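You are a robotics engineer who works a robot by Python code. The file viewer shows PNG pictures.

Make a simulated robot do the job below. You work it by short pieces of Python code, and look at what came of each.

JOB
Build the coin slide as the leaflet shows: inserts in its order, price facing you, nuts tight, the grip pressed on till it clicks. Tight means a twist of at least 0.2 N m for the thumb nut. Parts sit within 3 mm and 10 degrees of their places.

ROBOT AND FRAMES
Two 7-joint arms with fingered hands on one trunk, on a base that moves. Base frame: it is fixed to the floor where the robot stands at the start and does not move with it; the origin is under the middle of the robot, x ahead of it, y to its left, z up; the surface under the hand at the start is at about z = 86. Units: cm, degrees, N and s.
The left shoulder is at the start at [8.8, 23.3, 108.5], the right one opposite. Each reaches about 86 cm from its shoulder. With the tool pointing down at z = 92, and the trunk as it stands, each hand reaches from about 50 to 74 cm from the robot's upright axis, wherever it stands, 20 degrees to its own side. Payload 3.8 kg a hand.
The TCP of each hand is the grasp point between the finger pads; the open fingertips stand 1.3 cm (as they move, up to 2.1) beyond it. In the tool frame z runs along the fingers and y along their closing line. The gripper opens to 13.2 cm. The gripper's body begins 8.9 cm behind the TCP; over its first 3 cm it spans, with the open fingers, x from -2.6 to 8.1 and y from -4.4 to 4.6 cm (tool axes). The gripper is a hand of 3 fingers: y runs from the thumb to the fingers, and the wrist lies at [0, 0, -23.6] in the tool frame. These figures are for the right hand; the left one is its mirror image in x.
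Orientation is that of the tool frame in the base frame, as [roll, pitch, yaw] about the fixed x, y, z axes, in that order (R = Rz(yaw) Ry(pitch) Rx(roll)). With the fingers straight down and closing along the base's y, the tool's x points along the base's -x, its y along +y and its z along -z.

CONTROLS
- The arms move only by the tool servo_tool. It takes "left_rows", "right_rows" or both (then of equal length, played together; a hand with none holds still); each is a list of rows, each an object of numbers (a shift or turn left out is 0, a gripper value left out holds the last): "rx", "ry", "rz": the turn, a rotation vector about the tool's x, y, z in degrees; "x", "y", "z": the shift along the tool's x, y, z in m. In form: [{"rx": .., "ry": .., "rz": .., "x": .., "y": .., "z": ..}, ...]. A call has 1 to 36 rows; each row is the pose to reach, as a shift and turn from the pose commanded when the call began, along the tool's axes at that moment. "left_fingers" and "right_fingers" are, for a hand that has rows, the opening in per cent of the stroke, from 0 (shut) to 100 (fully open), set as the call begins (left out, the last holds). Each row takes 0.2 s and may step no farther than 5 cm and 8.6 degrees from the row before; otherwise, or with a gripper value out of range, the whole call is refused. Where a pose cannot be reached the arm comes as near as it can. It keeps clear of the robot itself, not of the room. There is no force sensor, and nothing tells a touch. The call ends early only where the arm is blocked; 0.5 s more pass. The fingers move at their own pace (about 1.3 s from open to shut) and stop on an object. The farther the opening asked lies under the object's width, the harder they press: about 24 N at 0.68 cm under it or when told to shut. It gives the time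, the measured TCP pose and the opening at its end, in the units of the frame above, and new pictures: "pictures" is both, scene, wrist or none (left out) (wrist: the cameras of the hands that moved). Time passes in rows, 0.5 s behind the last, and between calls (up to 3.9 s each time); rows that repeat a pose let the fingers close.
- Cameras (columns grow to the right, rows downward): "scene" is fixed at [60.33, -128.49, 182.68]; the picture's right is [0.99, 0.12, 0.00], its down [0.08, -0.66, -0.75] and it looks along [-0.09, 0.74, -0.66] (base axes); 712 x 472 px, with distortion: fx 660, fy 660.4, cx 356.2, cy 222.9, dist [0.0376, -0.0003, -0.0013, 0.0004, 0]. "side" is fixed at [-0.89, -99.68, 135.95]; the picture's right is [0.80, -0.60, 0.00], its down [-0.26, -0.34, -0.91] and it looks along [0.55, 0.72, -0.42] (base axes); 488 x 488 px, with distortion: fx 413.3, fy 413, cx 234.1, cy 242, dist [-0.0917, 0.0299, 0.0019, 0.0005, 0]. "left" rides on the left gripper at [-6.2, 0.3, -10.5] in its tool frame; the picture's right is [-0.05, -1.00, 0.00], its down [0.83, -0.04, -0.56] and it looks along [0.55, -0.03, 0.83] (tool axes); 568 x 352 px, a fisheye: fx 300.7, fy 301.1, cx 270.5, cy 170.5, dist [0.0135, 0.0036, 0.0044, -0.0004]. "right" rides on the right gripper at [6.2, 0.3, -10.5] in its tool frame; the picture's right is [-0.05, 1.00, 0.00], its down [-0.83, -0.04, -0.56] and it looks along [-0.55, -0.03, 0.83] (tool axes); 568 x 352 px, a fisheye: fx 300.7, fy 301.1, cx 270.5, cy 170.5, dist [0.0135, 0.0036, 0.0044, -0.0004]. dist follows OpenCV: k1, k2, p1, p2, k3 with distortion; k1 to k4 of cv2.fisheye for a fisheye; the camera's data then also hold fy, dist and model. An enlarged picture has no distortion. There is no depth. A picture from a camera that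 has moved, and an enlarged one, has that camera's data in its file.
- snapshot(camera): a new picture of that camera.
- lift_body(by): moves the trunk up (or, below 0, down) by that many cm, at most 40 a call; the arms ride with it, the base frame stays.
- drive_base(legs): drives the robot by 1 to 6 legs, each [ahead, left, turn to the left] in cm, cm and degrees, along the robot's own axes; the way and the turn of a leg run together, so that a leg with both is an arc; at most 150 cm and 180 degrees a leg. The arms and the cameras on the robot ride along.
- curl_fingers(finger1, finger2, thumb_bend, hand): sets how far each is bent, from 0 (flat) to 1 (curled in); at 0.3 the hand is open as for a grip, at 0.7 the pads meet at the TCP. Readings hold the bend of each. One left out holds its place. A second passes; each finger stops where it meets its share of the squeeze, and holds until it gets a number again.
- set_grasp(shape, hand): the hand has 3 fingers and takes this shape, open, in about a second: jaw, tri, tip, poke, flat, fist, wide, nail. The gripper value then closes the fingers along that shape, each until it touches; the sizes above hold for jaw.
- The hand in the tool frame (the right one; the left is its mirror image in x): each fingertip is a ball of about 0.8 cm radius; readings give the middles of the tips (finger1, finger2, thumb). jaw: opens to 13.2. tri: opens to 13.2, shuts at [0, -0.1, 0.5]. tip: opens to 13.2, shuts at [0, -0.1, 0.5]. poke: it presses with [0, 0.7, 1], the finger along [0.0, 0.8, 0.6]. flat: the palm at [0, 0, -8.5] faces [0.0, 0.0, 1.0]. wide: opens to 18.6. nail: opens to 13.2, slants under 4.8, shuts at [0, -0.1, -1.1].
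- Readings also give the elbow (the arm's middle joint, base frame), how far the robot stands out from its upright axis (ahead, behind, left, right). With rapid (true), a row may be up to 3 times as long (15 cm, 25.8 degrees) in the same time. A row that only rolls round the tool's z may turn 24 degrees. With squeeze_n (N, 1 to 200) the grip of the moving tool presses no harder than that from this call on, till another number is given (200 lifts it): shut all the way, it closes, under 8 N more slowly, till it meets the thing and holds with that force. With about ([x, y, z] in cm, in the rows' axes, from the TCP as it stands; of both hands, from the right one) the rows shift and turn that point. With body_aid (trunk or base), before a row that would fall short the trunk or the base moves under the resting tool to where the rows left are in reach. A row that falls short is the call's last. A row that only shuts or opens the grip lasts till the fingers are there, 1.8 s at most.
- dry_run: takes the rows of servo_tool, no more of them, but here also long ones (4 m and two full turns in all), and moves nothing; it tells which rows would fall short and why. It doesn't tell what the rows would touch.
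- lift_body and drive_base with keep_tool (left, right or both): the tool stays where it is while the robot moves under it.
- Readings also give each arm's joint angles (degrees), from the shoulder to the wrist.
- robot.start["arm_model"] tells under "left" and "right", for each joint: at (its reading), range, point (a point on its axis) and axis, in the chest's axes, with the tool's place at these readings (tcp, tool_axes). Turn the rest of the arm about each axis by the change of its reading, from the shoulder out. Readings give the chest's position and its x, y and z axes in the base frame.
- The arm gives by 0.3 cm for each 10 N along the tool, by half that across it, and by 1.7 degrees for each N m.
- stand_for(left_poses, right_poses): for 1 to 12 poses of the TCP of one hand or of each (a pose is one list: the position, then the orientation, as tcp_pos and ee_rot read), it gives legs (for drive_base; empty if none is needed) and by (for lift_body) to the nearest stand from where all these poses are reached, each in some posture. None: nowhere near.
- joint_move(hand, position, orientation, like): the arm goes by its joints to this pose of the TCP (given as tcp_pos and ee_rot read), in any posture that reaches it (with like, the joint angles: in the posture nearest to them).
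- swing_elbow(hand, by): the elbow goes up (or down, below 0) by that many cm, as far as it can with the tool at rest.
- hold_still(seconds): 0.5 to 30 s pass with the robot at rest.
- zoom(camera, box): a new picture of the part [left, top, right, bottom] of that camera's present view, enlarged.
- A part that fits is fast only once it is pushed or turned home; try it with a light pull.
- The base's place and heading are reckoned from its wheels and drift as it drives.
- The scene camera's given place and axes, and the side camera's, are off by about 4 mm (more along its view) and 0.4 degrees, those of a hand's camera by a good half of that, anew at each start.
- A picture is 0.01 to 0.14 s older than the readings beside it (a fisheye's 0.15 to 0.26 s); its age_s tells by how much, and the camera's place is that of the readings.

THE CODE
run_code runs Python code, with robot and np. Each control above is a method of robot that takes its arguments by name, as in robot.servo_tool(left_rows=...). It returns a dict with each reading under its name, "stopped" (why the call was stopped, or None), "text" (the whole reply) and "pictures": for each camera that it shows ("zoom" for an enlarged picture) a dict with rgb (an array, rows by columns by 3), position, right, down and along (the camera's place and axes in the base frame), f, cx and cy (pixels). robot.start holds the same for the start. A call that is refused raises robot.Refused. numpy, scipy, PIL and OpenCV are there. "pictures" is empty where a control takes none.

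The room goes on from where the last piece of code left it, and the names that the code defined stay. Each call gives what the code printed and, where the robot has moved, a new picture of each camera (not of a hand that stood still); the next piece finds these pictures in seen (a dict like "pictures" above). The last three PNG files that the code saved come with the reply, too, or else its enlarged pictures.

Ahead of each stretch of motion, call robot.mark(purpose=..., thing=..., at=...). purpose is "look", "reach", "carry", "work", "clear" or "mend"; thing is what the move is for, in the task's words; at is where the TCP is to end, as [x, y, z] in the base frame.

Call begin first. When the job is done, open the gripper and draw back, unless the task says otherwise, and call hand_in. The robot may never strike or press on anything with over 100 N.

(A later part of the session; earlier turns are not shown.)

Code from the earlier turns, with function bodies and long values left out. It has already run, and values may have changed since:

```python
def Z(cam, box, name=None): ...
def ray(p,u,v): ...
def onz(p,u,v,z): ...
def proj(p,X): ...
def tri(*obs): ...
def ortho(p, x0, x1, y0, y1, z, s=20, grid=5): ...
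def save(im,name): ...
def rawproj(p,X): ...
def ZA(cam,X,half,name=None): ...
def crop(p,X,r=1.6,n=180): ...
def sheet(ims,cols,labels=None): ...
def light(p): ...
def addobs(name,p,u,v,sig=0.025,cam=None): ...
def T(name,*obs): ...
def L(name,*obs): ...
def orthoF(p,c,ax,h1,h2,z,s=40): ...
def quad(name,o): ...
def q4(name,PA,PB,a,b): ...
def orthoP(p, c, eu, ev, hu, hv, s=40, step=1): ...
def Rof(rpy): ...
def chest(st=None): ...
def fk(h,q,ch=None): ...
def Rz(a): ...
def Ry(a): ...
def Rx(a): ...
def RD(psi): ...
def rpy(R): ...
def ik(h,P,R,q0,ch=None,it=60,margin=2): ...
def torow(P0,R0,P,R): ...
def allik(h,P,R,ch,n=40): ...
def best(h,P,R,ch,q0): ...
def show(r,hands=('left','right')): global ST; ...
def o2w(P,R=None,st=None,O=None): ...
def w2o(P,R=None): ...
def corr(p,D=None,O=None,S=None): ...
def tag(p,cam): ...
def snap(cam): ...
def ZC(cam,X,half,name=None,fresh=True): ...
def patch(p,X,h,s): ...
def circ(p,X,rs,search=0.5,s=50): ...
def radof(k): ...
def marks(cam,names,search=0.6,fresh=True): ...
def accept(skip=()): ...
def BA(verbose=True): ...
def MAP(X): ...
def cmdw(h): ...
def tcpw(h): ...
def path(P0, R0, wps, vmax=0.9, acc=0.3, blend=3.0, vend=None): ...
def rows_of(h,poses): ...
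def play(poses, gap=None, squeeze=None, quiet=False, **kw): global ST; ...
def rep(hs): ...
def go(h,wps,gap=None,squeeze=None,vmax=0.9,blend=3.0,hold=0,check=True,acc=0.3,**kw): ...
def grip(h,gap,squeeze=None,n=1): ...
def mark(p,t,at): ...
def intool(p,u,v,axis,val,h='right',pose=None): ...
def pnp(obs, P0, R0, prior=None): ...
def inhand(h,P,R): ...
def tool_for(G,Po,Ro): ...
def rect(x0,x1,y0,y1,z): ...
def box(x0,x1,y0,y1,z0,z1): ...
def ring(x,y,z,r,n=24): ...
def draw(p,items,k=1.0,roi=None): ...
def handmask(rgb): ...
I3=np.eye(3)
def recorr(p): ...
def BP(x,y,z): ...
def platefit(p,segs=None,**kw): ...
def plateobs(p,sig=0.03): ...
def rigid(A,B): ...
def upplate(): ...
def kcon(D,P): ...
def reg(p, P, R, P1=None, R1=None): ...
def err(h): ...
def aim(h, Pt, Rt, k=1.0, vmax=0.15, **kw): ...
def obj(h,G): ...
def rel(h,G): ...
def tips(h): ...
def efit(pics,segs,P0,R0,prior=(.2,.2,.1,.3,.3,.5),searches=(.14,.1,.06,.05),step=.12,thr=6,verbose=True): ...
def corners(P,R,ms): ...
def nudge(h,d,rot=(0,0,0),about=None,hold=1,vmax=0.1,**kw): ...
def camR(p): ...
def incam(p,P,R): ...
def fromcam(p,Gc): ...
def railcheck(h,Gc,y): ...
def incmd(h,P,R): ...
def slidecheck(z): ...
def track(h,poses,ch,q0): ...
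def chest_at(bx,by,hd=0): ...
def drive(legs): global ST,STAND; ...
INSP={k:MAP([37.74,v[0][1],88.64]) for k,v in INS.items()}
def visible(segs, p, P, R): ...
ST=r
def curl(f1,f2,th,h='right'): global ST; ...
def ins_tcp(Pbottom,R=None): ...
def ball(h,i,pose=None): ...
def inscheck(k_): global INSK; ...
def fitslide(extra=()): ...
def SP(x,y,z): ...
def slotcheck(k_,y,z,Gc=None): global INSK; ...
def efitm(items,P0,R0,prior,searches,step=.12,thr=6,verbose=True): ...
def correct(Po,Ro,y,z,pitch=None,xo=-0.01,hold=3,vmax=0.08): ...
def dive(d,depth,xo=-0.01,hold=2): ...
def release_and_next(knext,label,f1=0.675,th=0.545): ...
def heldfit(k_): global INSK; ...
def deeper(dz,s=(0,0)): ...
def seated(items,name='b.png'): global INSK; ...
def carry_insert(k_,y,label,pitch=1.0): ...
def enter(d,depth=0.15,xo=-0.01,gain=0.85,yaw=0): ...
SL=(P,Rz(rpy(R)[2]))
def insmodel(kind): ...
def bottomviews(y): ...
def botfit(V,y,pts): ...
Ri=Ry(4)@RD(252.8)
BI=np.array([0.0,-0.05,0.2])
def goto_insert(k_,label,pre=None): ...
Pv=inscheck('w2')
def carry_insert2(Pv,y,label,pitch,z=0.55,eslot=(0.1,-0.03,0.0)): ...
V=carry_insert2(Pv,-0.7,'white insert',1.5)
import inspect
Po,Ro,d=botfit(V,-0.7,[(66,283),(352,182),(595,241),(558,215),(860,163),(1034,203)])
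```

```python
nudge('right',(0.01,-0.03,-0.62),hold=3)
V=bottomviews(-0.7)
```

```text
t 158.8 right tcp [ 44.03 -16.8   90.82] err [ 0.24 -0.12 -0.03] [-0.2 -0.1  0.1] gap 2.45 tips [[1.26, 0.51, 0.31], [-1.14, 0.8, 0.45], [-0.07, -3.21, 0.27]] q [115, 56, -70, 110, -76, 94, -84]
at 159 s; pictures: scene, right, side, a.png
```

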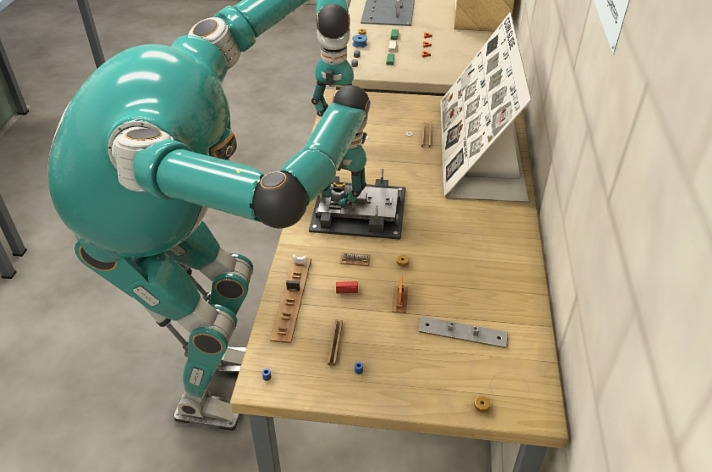

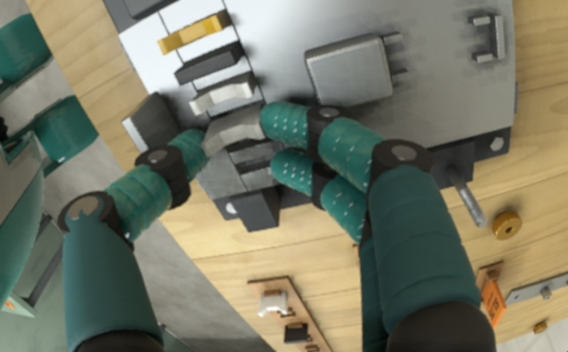

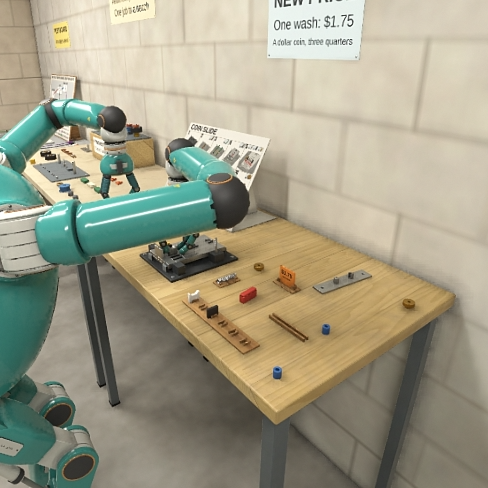

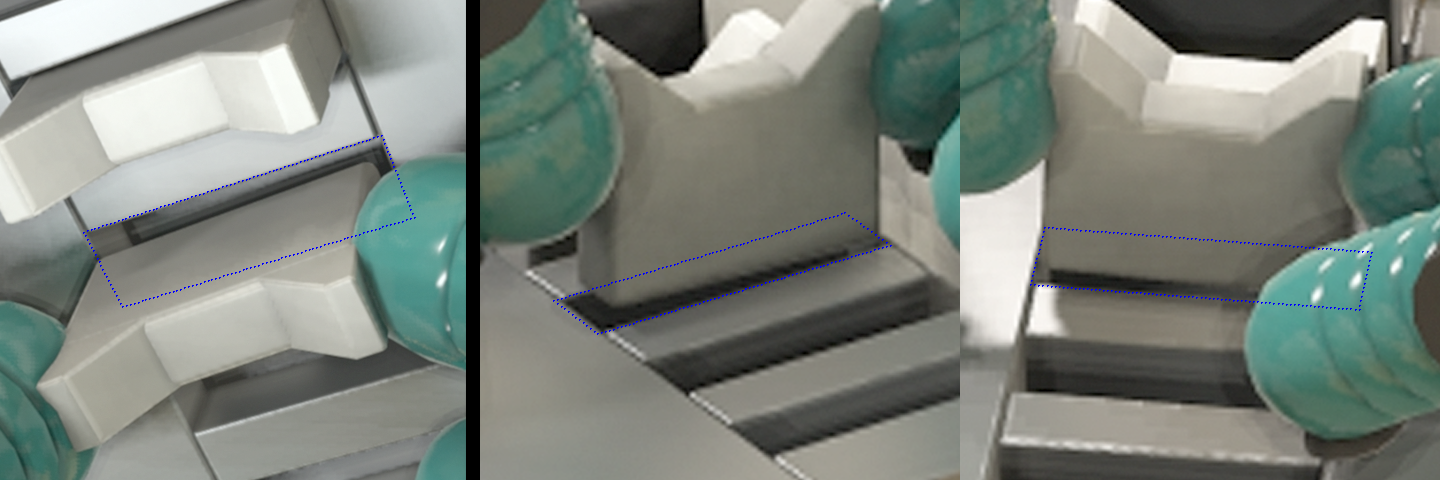

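```python
Po,Ro,d=botfit(V,-0.7,[(95,260),(376,160),(616,308),(579,283),(880,228),(1050,268)])
```

```text
pnp [ 42.9  -15.73  88.98] rpy [1.  1.3 1.8] res [0.06 0.01 0.03 0.01 0.01 0.02]
bottom rel slot [ 0.039 -0.072  0.179]
at 159 s; pictures: none, as the robot has not moved
```

```python
enter(d,depth=0.25,xo=-0.02,gain=0.9)
V=bottomviews(-0.7)
```

```text
t 160.5 right tcp [ 44.22 -16.76  90.69] err [ 0.48 -0.14  0.27] [-0.1 -0.1  0. ] gap 2.37 tips [[1.17, 0.39, 0.3], [-1.14, 0.8, 0.45], [-0.02, -3.23, 0.09]] q [114, 56, -70, 110, -76, 94, -84]
at 161 s; pictures: scene, side, a.png
```

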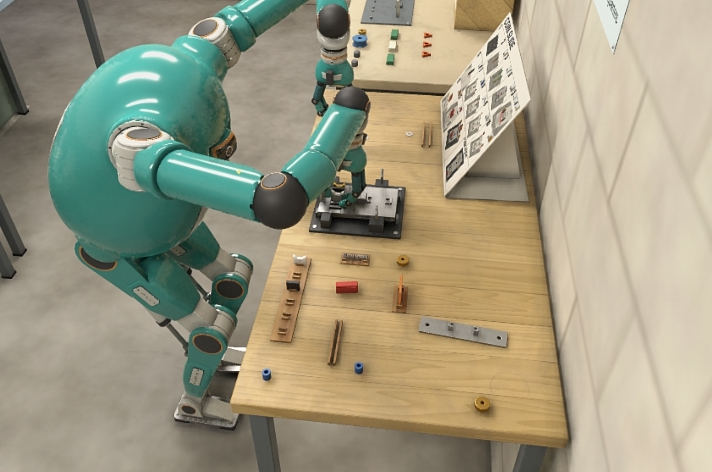

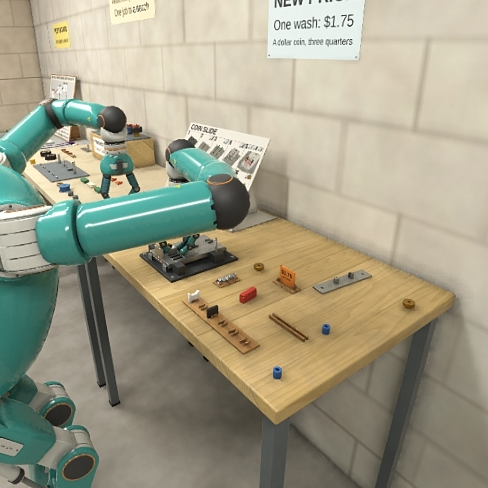

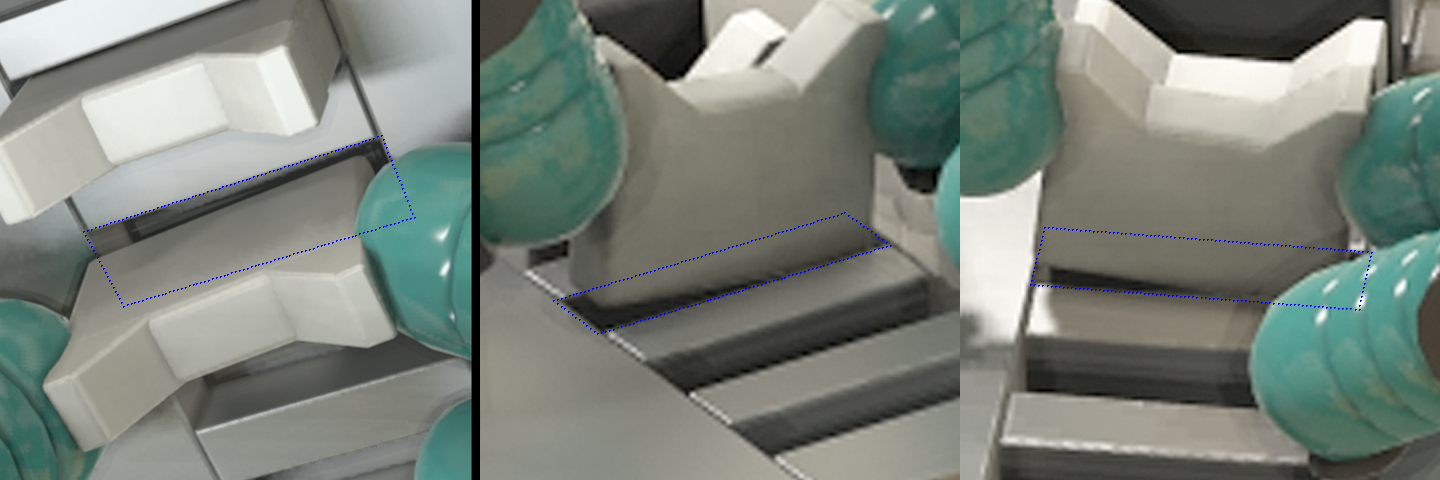

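```python
Po,Ro,d=botfit(V,-0.7,[(90,260),(367,155),(606,309),(569,284),(871,239),(1037,266)])
for i in range(3): print(i,(SL[1].T@(ball('right',i)-SP(0,0,0))).round(2))
ZC('side',SP(-7,-0.7,2),22,'b.png'); ZC('scene',SP(-7,-0.7,2),30,'c.png');
```

```text
pnp [ 42.82 -15.71  88.93] rpy [0.5 3.3 1.9] res [0.03 0.   0.02 0.   0.01 0.01]
bottom rel slot [-0.041 -0.053  0.133]
0 [-2.75 -0.8   1.52]
1 [-3.05 -3.13  1.41]
2 [-6.52 -0.87  2.1 ]
at 161 s; pictures: b.png, c.png
```

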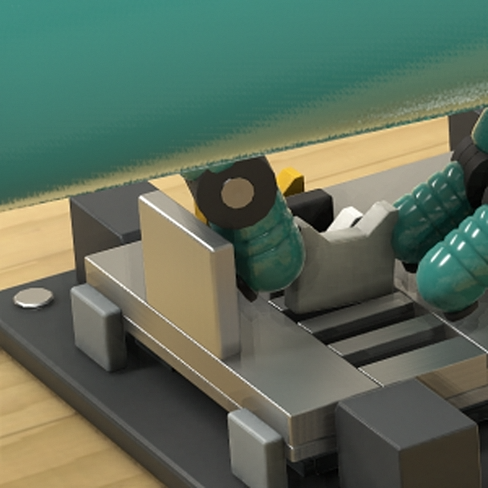

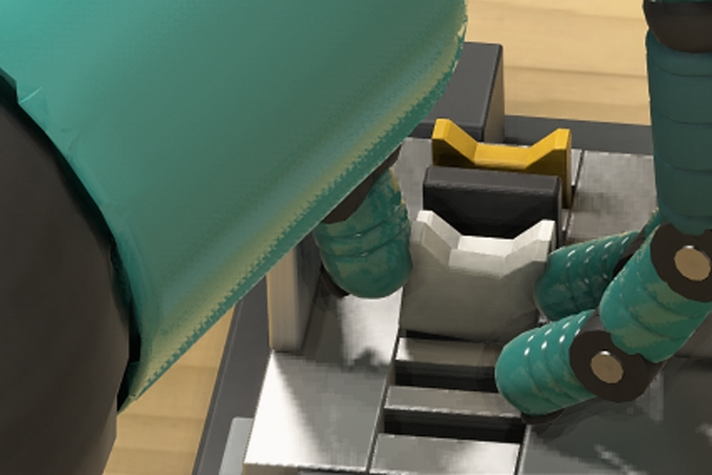

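```python
Pc,Rc=cmdw('right'); piv=SP(-4.8,-0.7,-0.25)-np.array([0.2,-0.1,0])
ps=[]
for a_,s_ in ((0.4,(0.05,0.05,0.05)),(0.8,(0.08,0.06,0.0)),(1,(0.08,0.06,-0.1))):
    Q=Ry(2.5*a_); ps.append((piv+Q@(Pc-piv)+np.array(s_),Q@Rc))
play({'right':ps+[ps[-1]]*3})
V=bottomviews(-0.7)
```

```text
t 161.8 right tcp [ 44.01 -16.54  90.6 ] err [0.11 0.02 0.33] [-0.3 -0.5 -0. ] gap 2.37 tips [[1.2, 0.39, 0.17], [-1.14, 0.8, 0.45], [0.02, -3.31, 0.23]] q [115, 56, -72, 107, -74, 94, -85]
at 162 s; pictures: scene, side, a.png
```

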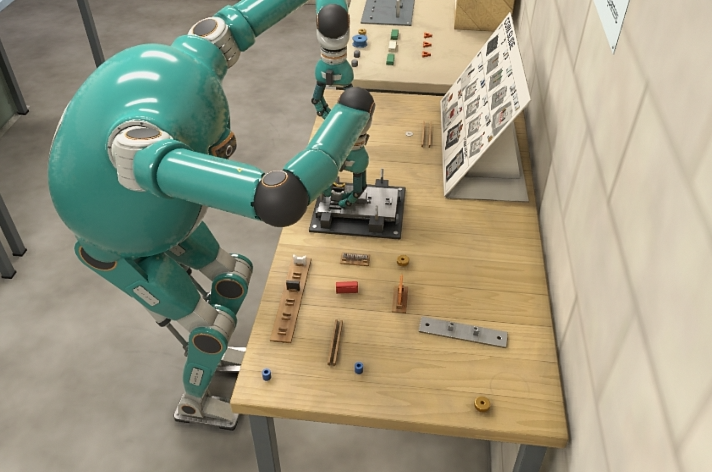

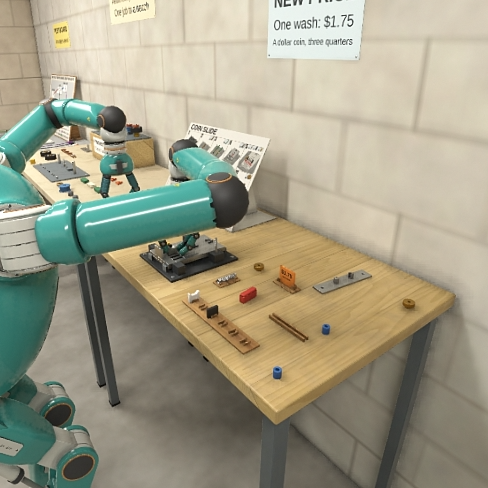

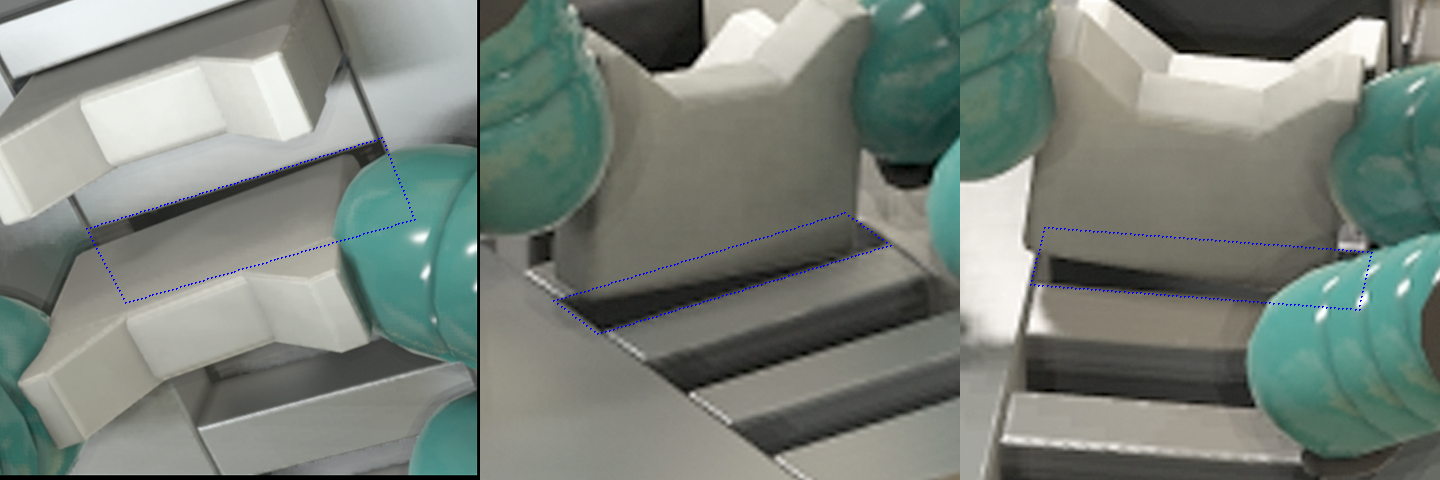

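```python
Po,Ro,d=botfit(V,-0.7,[(77,255),(355,154),(590,299),(554,274),(856,228),(1026,247)])
for i in range(3): print(i,(SL[1].T@(ball('right',i)-SP(0,0,0))).round(2))
print(ST['right_bend'])
a=ZC('left',SP(-2,-0.7,1.5),30); b=ZC('side',SP(-2,-0.7,2),16); c=ZC('scene',SP(-2,-0.7,2),22)
save(a['rgb'],'b.png'); save(np.hstack([b['rgb'][:470],c['rgb'][:470]]),'c.png')
```

```text
pnp [ 42.73 -15.62  89.02] rpy [-0.4  3.3  1.5] res [0.01 0.02 0.02 0.   0.01 0.03]
bottom rel slot [-0.125  0.037  0.219]
0 [-2.95 -0.55  1.53]
1 [-3.28 -2.91  1.31]
2 [-6.8  -0.58  1.99]
[0.72, 0.7, 0.52]
at 162 s; pictures: b.png, c.png
```

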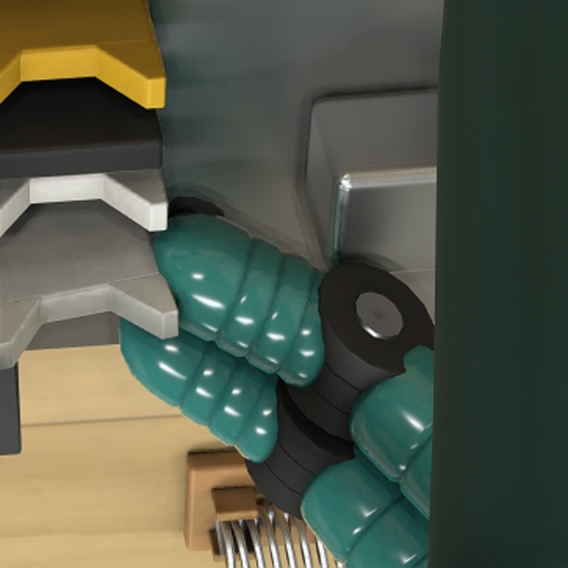

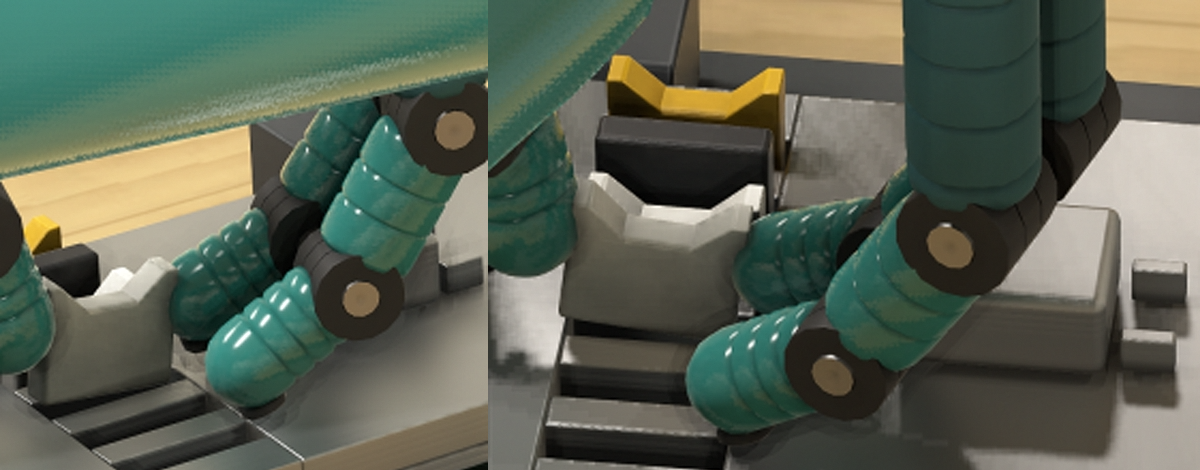

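```python
Pc,Rc=cmdw('right')
mark('carry','white insert',Pc+[0,-1.42,0.15])
ps=[(Pc+np.array(s),Rc) for s in ((0,0,0.35),(0,-0.15,0.75),(0,-0.6,0.9),(0,-1.1,0.9),(0,-1.38,0.78),(0,-1.42,0.62))]
play({'right':ps+[ps[-1]]*3})
V=bottomviews(-2.1)
```

```text
t 164.1 right tcp [ 44.02 -18.09  91.02] err [ 0.12 -0.11  0.13] [ 0.  -0.2 -0.2] gap 2.7 tips [[1.17, 0.69, 0.36], [-1.14, 0.8, 0.45], [0.01, -3.43, 0.24]] q [114, 58, -71, 108, -74, 95, -86]
at 164 s; pictures: scene, right, side, a.png
```

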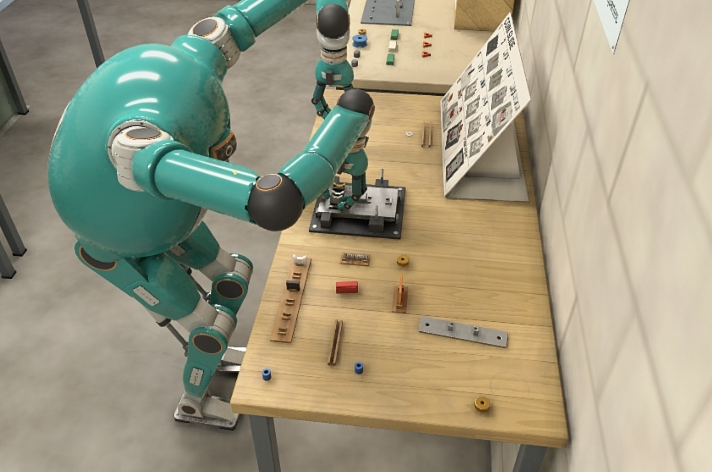

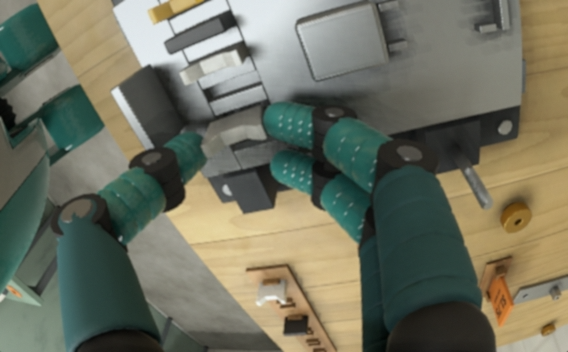

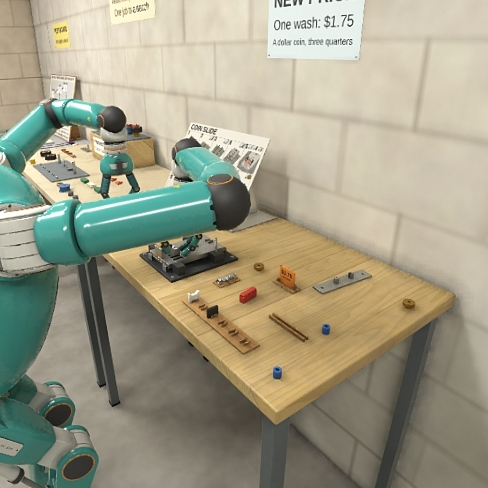

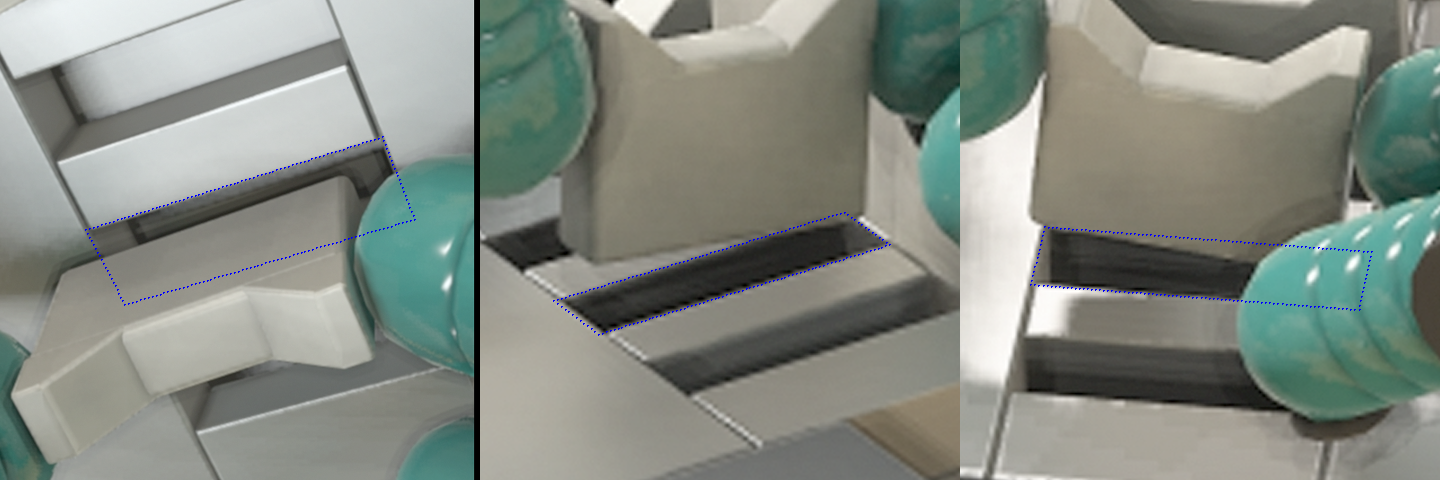

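```python
curl(0.728,None,0.563)
V=bottomviews(-2.1)
```

```text
t 165.5 right tcp [ 44.01 -18.14  91.02] err [ 0.11 -0.16  0.13] [-0.2 -0.2  0. ] gap 2.47 tips [[1.25, 0.53, 0.37], [-1.14, 0.8, 0.45], [0.01, -3.17, 0.56]] q [114, 58, -71, 108, -74, 95, -86]
  bend [0.71, 0.7, 0.58] None
at 166 s; pictures: scene, side, a.png
```

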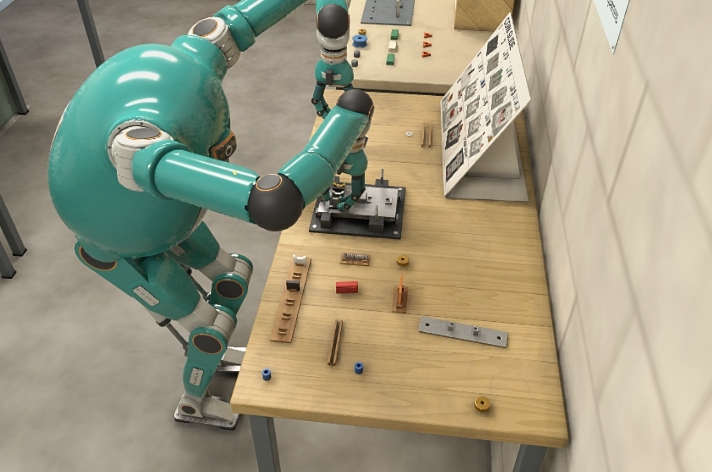

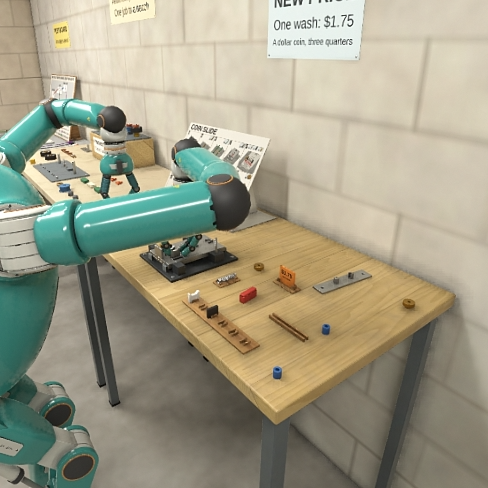

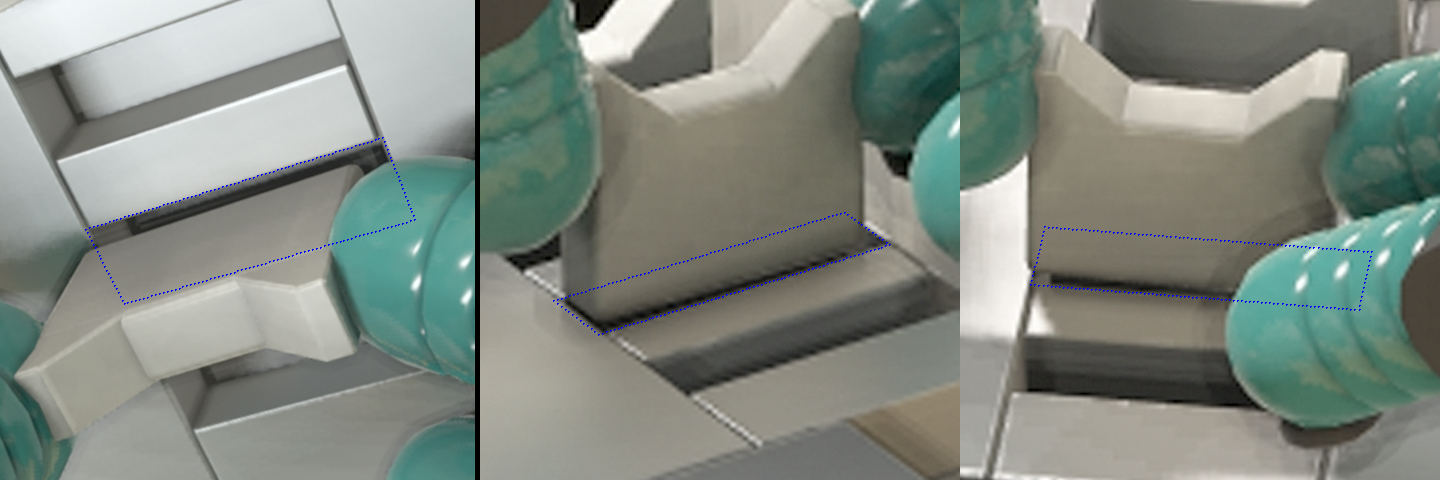

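```python
Po,Ro,d=botfit(V,-2.1,[(84,250),(361,165),(599,320),(564,293),(866,228),(1029,272)])
for i in range(3): print(i,(SL[1].T@(ball('right',i)-SP(0,0,0))).round(2))
```

```text
pnp [ 42.76 -17.09  88.95] rpy [ 1.  -1.2  0.9] res [0.05 0.01 0.02 0.02 0.03 0.03]
bottom rel slot [-0.096 -0.04   0.148]
0 [-2.83 -2.14  1.73]
1 [-3.28 -4.51  1.73]
2 [-6.72 -2.24  2.08]
at 166 s; pictures: none, as the robot has not moved
```

```python
Pc,Rc=cmdw('right')
ps=[(Pc+np.array(s),Rc) for s in ((0.08,0.04,0.02),(0.08,0.04,0.0),(0.08,0.04,-0.12),(0.08,0.04,-0.26),(0.08,0.04,-0.4))]
play({'right':ps+[ps[-1]]*3})
V=bottomviews(-2.1)
```

```text
t 167.2 right tcp [ 44.03 -17.89  90.59] err [0.05 0.05 0.1 ] [-0.2 -0.2 -0.1] gap 2.47 tips [[1.16, 0.55, 0.4], [-1.14, 0.8, 0.45], [0.01, -3.17, 0.56]] q [114, 58, -71, 108, -74, 95, -86]
at 167 s; pictures: scene, right, side, a.png
```

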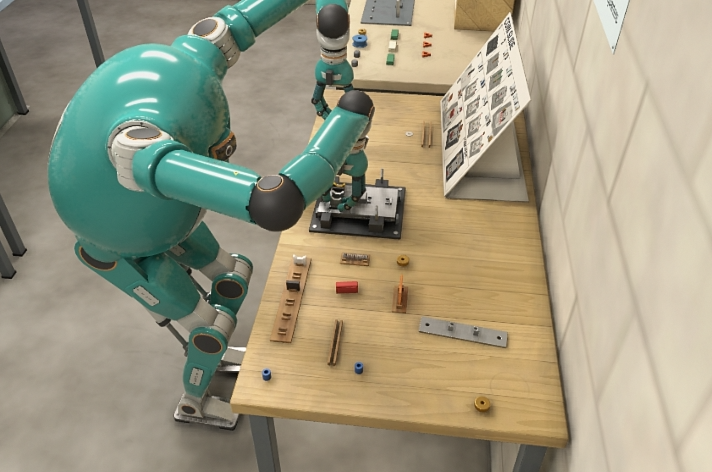

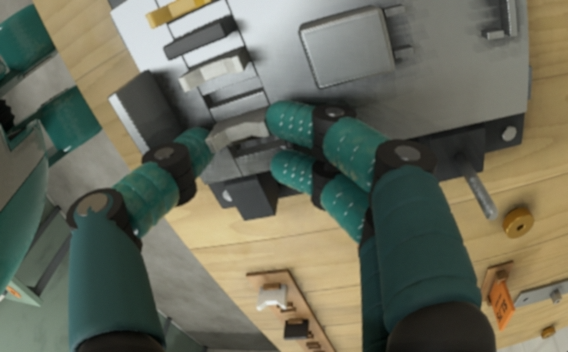

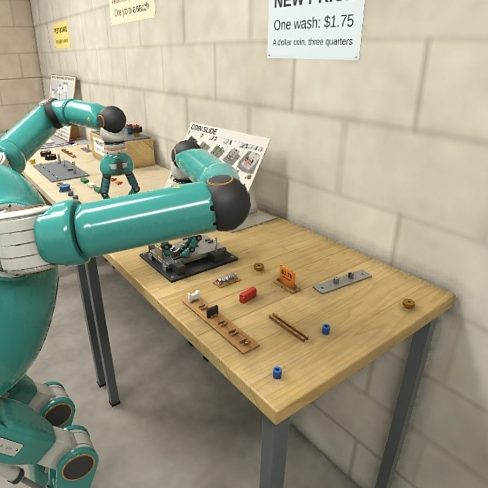

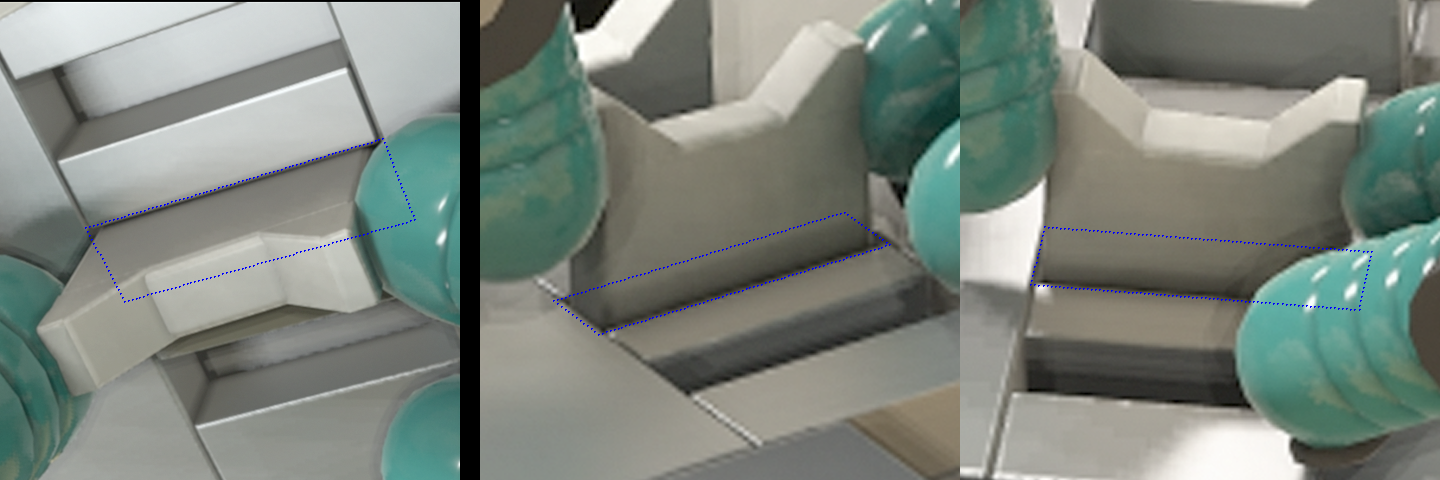

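```python
mark('clear','white insert',cmdw('right')[0])
curl(0.685,None,0.525)
seated([('w2',-2.1)])
V=bottomviews(-2.1)
```

```text
t 168.5 right tcp [ 44.55 -18.09  90.62] err [ 0.57 -0.15  0.13] [-0.3 -0.5 -0.2] gap 3.62 tips [[1.23, 1.19, 0.51], [-1.14, 0.8, 0.45], [-0.01, -3.76, 0.6]] q [114, 58, -71, 108, -74, 95, -86]
  bend [0.67, 0.7, 0.55] None
at 168 s; pictures: scene, right, side, b.png, a.png
```

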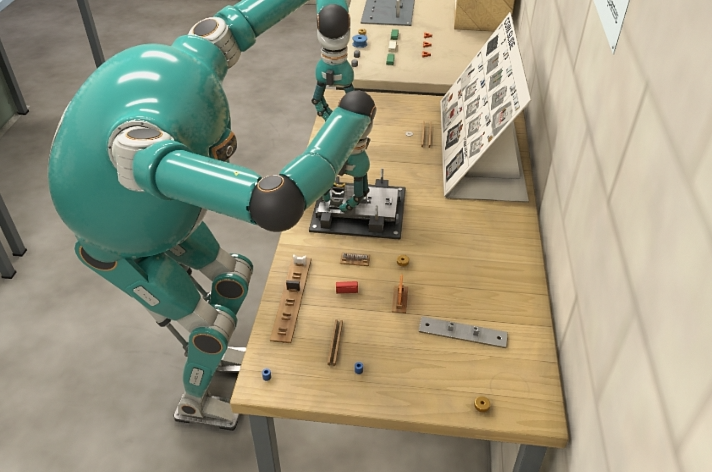

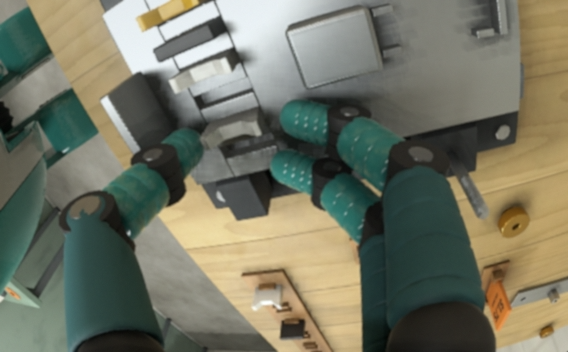

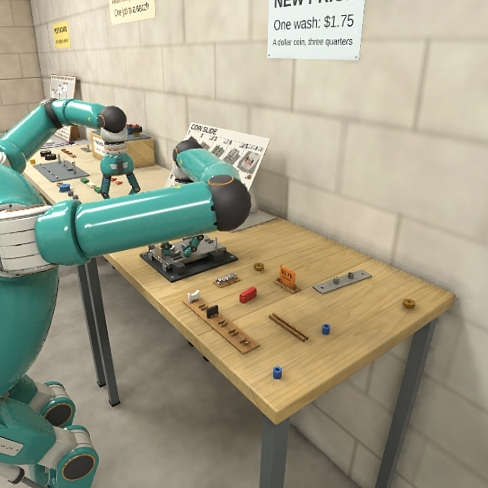

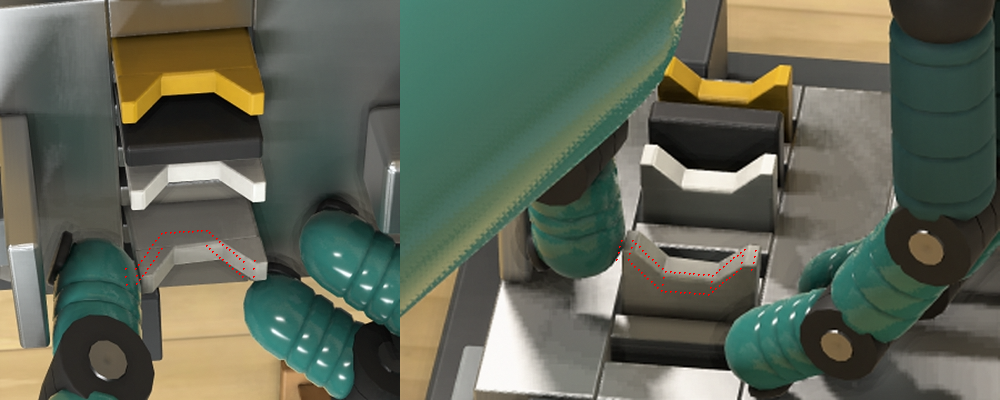

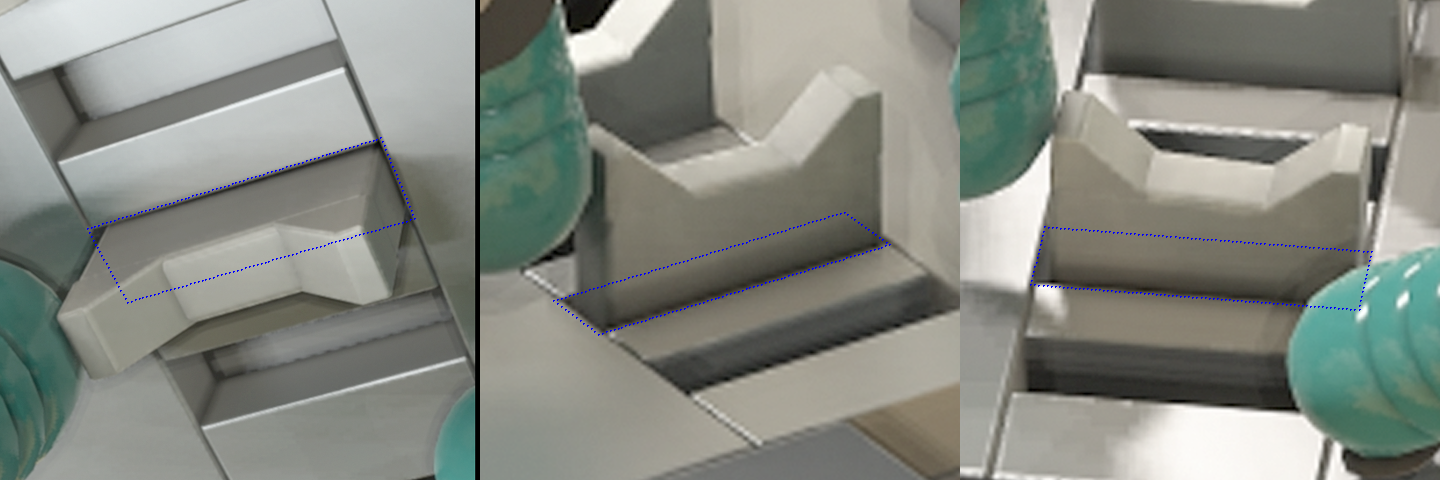

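```python
HG=2.2
k_='w1'
Pc,Rc=cmdw('right'); Pg,_=ins_tcp(INSP[k_]-[0,0,2.2]); Pg=Pg-BI
print(Pg, INSP[k_])
mark('reach','white insert',Pg)
w=[(Pc+[0.4,0,0.4],Rc,0.15),(Pc+[0.45,0,1.8],Rc,0.25),([Pc[0]+0.3,Pc[1]-1,95],Rc),(Pg+[0,0.5,5.2],Ri),(Pg+[0,0,1.9],Ri,0.5)]
go('right',w,blend=1.5,squeeze=12,acc=0.35); curl(0.693,0.665,0.525); go('right',[(Pg,Ri)],vmax=0.2,hold=3,check=False)
Pv=inscheck(k_)
```

```text
[ 38.998 -34.919  88.662] [ 37.717 -33.952  88.551]
t 170.8 right tcp [ 39.14 -35.01  90.6 ] err [ 0.14 -0.09  0.04] [ 0.  -0.1 -0. ] gap 3.6 tips [[1.18, 1.13, 0.51], [-1.14, 0.8, 0.45], [0.04, -3.82, 0.37]] q [106, 93, -68, 128, -74, 90, -103]
t 171.7 right tcp [ 39.15 -34.99  90.63] err [ 0.15 -0.07  0.07] [ 0.  -0.1 -0. ] gap 3.56 tips [[1.18, 0.91, 0.56], [-1.18, 1.43, 0.53], [0.04, -3.82, 0.37]] q [106, 93, -68, 128, -73, 90, -103]
  bend [0.69, 0.66, 0.52] None
t 173.0 right tcp [ 39.15 -34.94  88.78] err [ 0.15 -0.02  0.12] [-0.1  0.  -0. ] gap 3.55 tips [[1.18, 0.91, 0.56], [-1.18, 1.43, 0.53], [0.04, -3.82, 0.37]] q [103, 92, -69, 128, -76, 88, -102]
efit d [-0.006  0.033 -0.007] rot [-0.1   0.02  0.11] n 254 of 316 med 0.015
thumb [-2.22  0.15  2.32] f1 [ 2.62 -0.16  1.79] f2 [ 2.42 -2.57  1.84]
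at 173 s; pictures: scene, right, side, a.png
```

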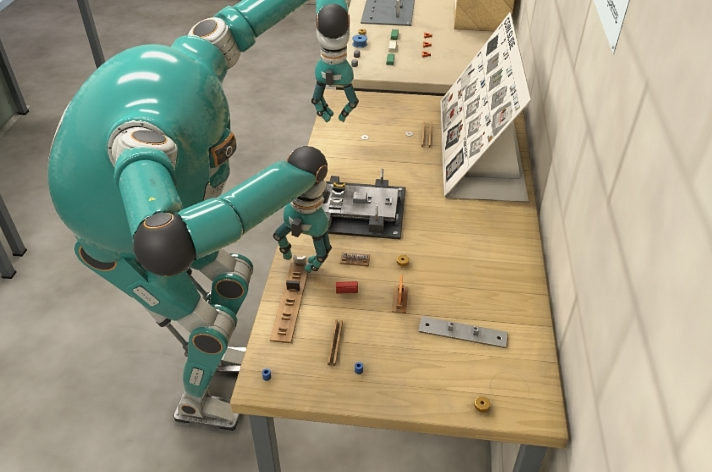

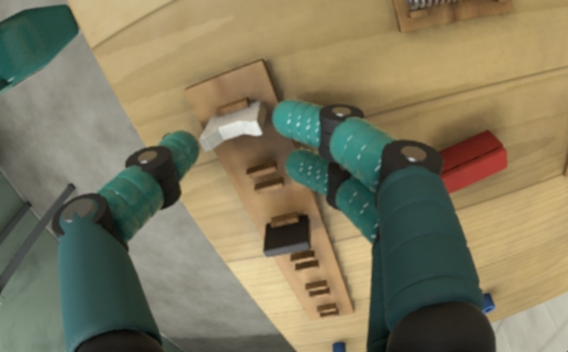

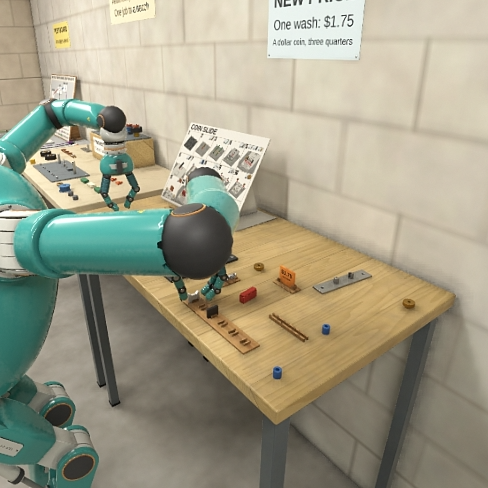

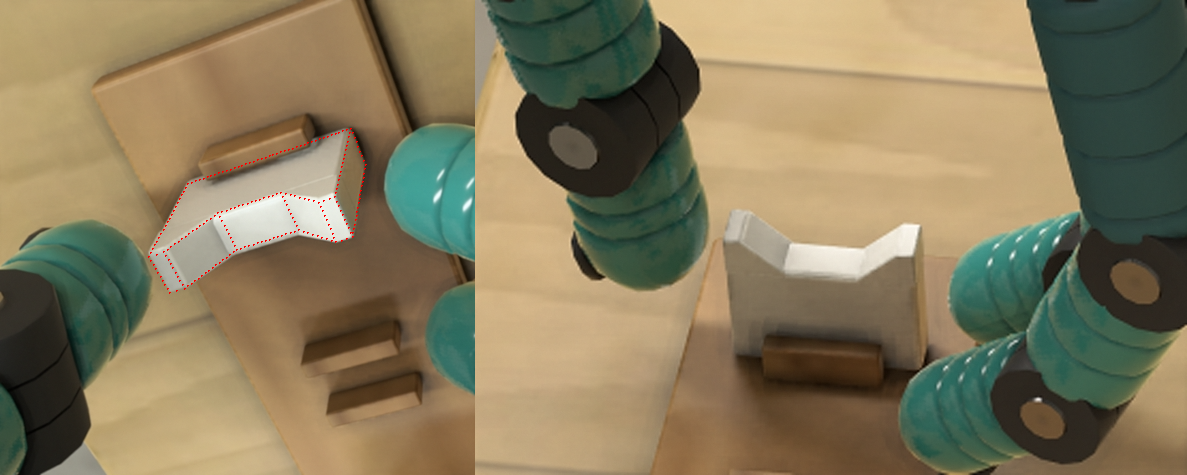

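```python
curl(0.728,None,0.563)
Pv=inscheck('w1')
```

```text
t 174.2 right tcp [ 39.16 -34.94  88.8 ] err [ 0.16 -0.02  0.14] [ 0.  -0.1 -0. ] gap 2.41 tips [[1.18, 0.46, 0.31], [-1.18, 1.43, 0.53], [0.01, -3.16, 0.36]] q [103, 92, -69, 128, -76, 88, -102]
  bend [0.72, 0.66, 0.56] None
efit d [ 0.156 -0.052 -0.002] rot [0.04 0.03 0.09] n 164 of 316 med 0.025
thumb [-1.75  0.01  2.3 ] f1 [2.05 0.06 2.09] f2 [ 2.26 -2.49  1.85]
at 174 s; pictures: scene, right, side, a.png
```

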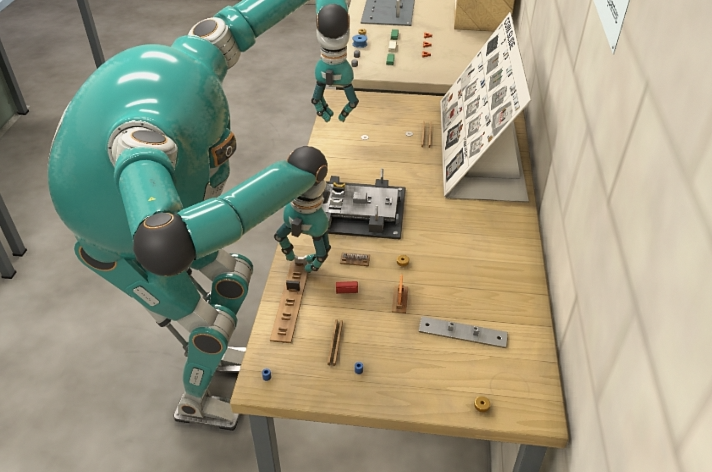

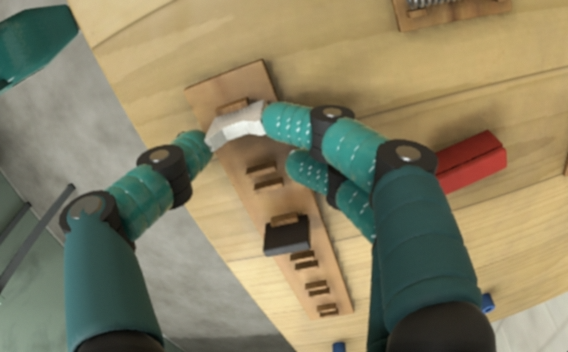

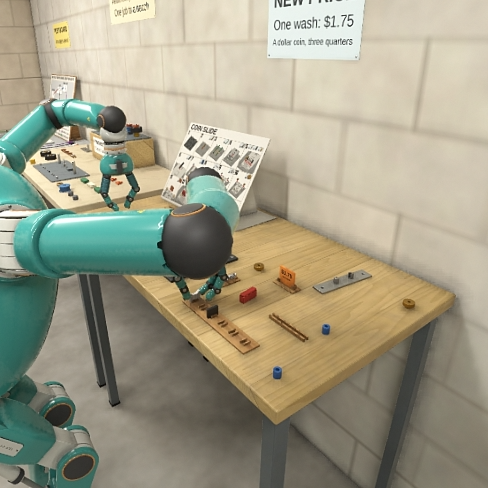

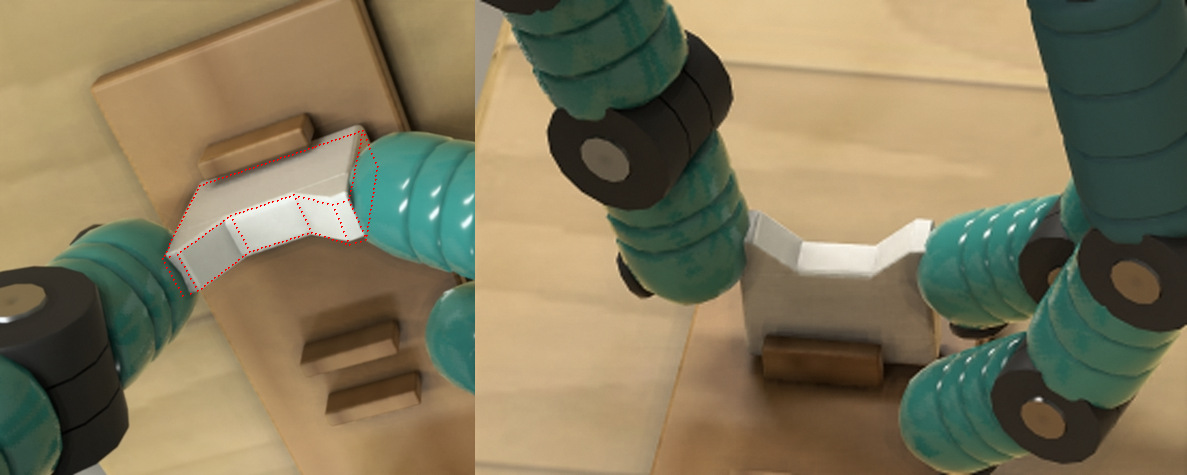

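```python
V=carry_insert2(Pv,-0.7,'white insert',2.5,z=0.4,eslot=(0.08,-0.03,0.05))
```

```text
t 177.3 right tcp [ 44.36 -16.45  91.53] err [ 0.16  0.12 -0.01] [-0.1 -0.3  0.2] gap 2.37 tips [[1.18, 0.46, 0.31], [-1.18, 1.43, 0.53], [0.01, -3.16, 0.36]] q [115, 56, -70, 108, -75, 95, -84]
at 177 s; pictures: scene, right, side, a.png
```

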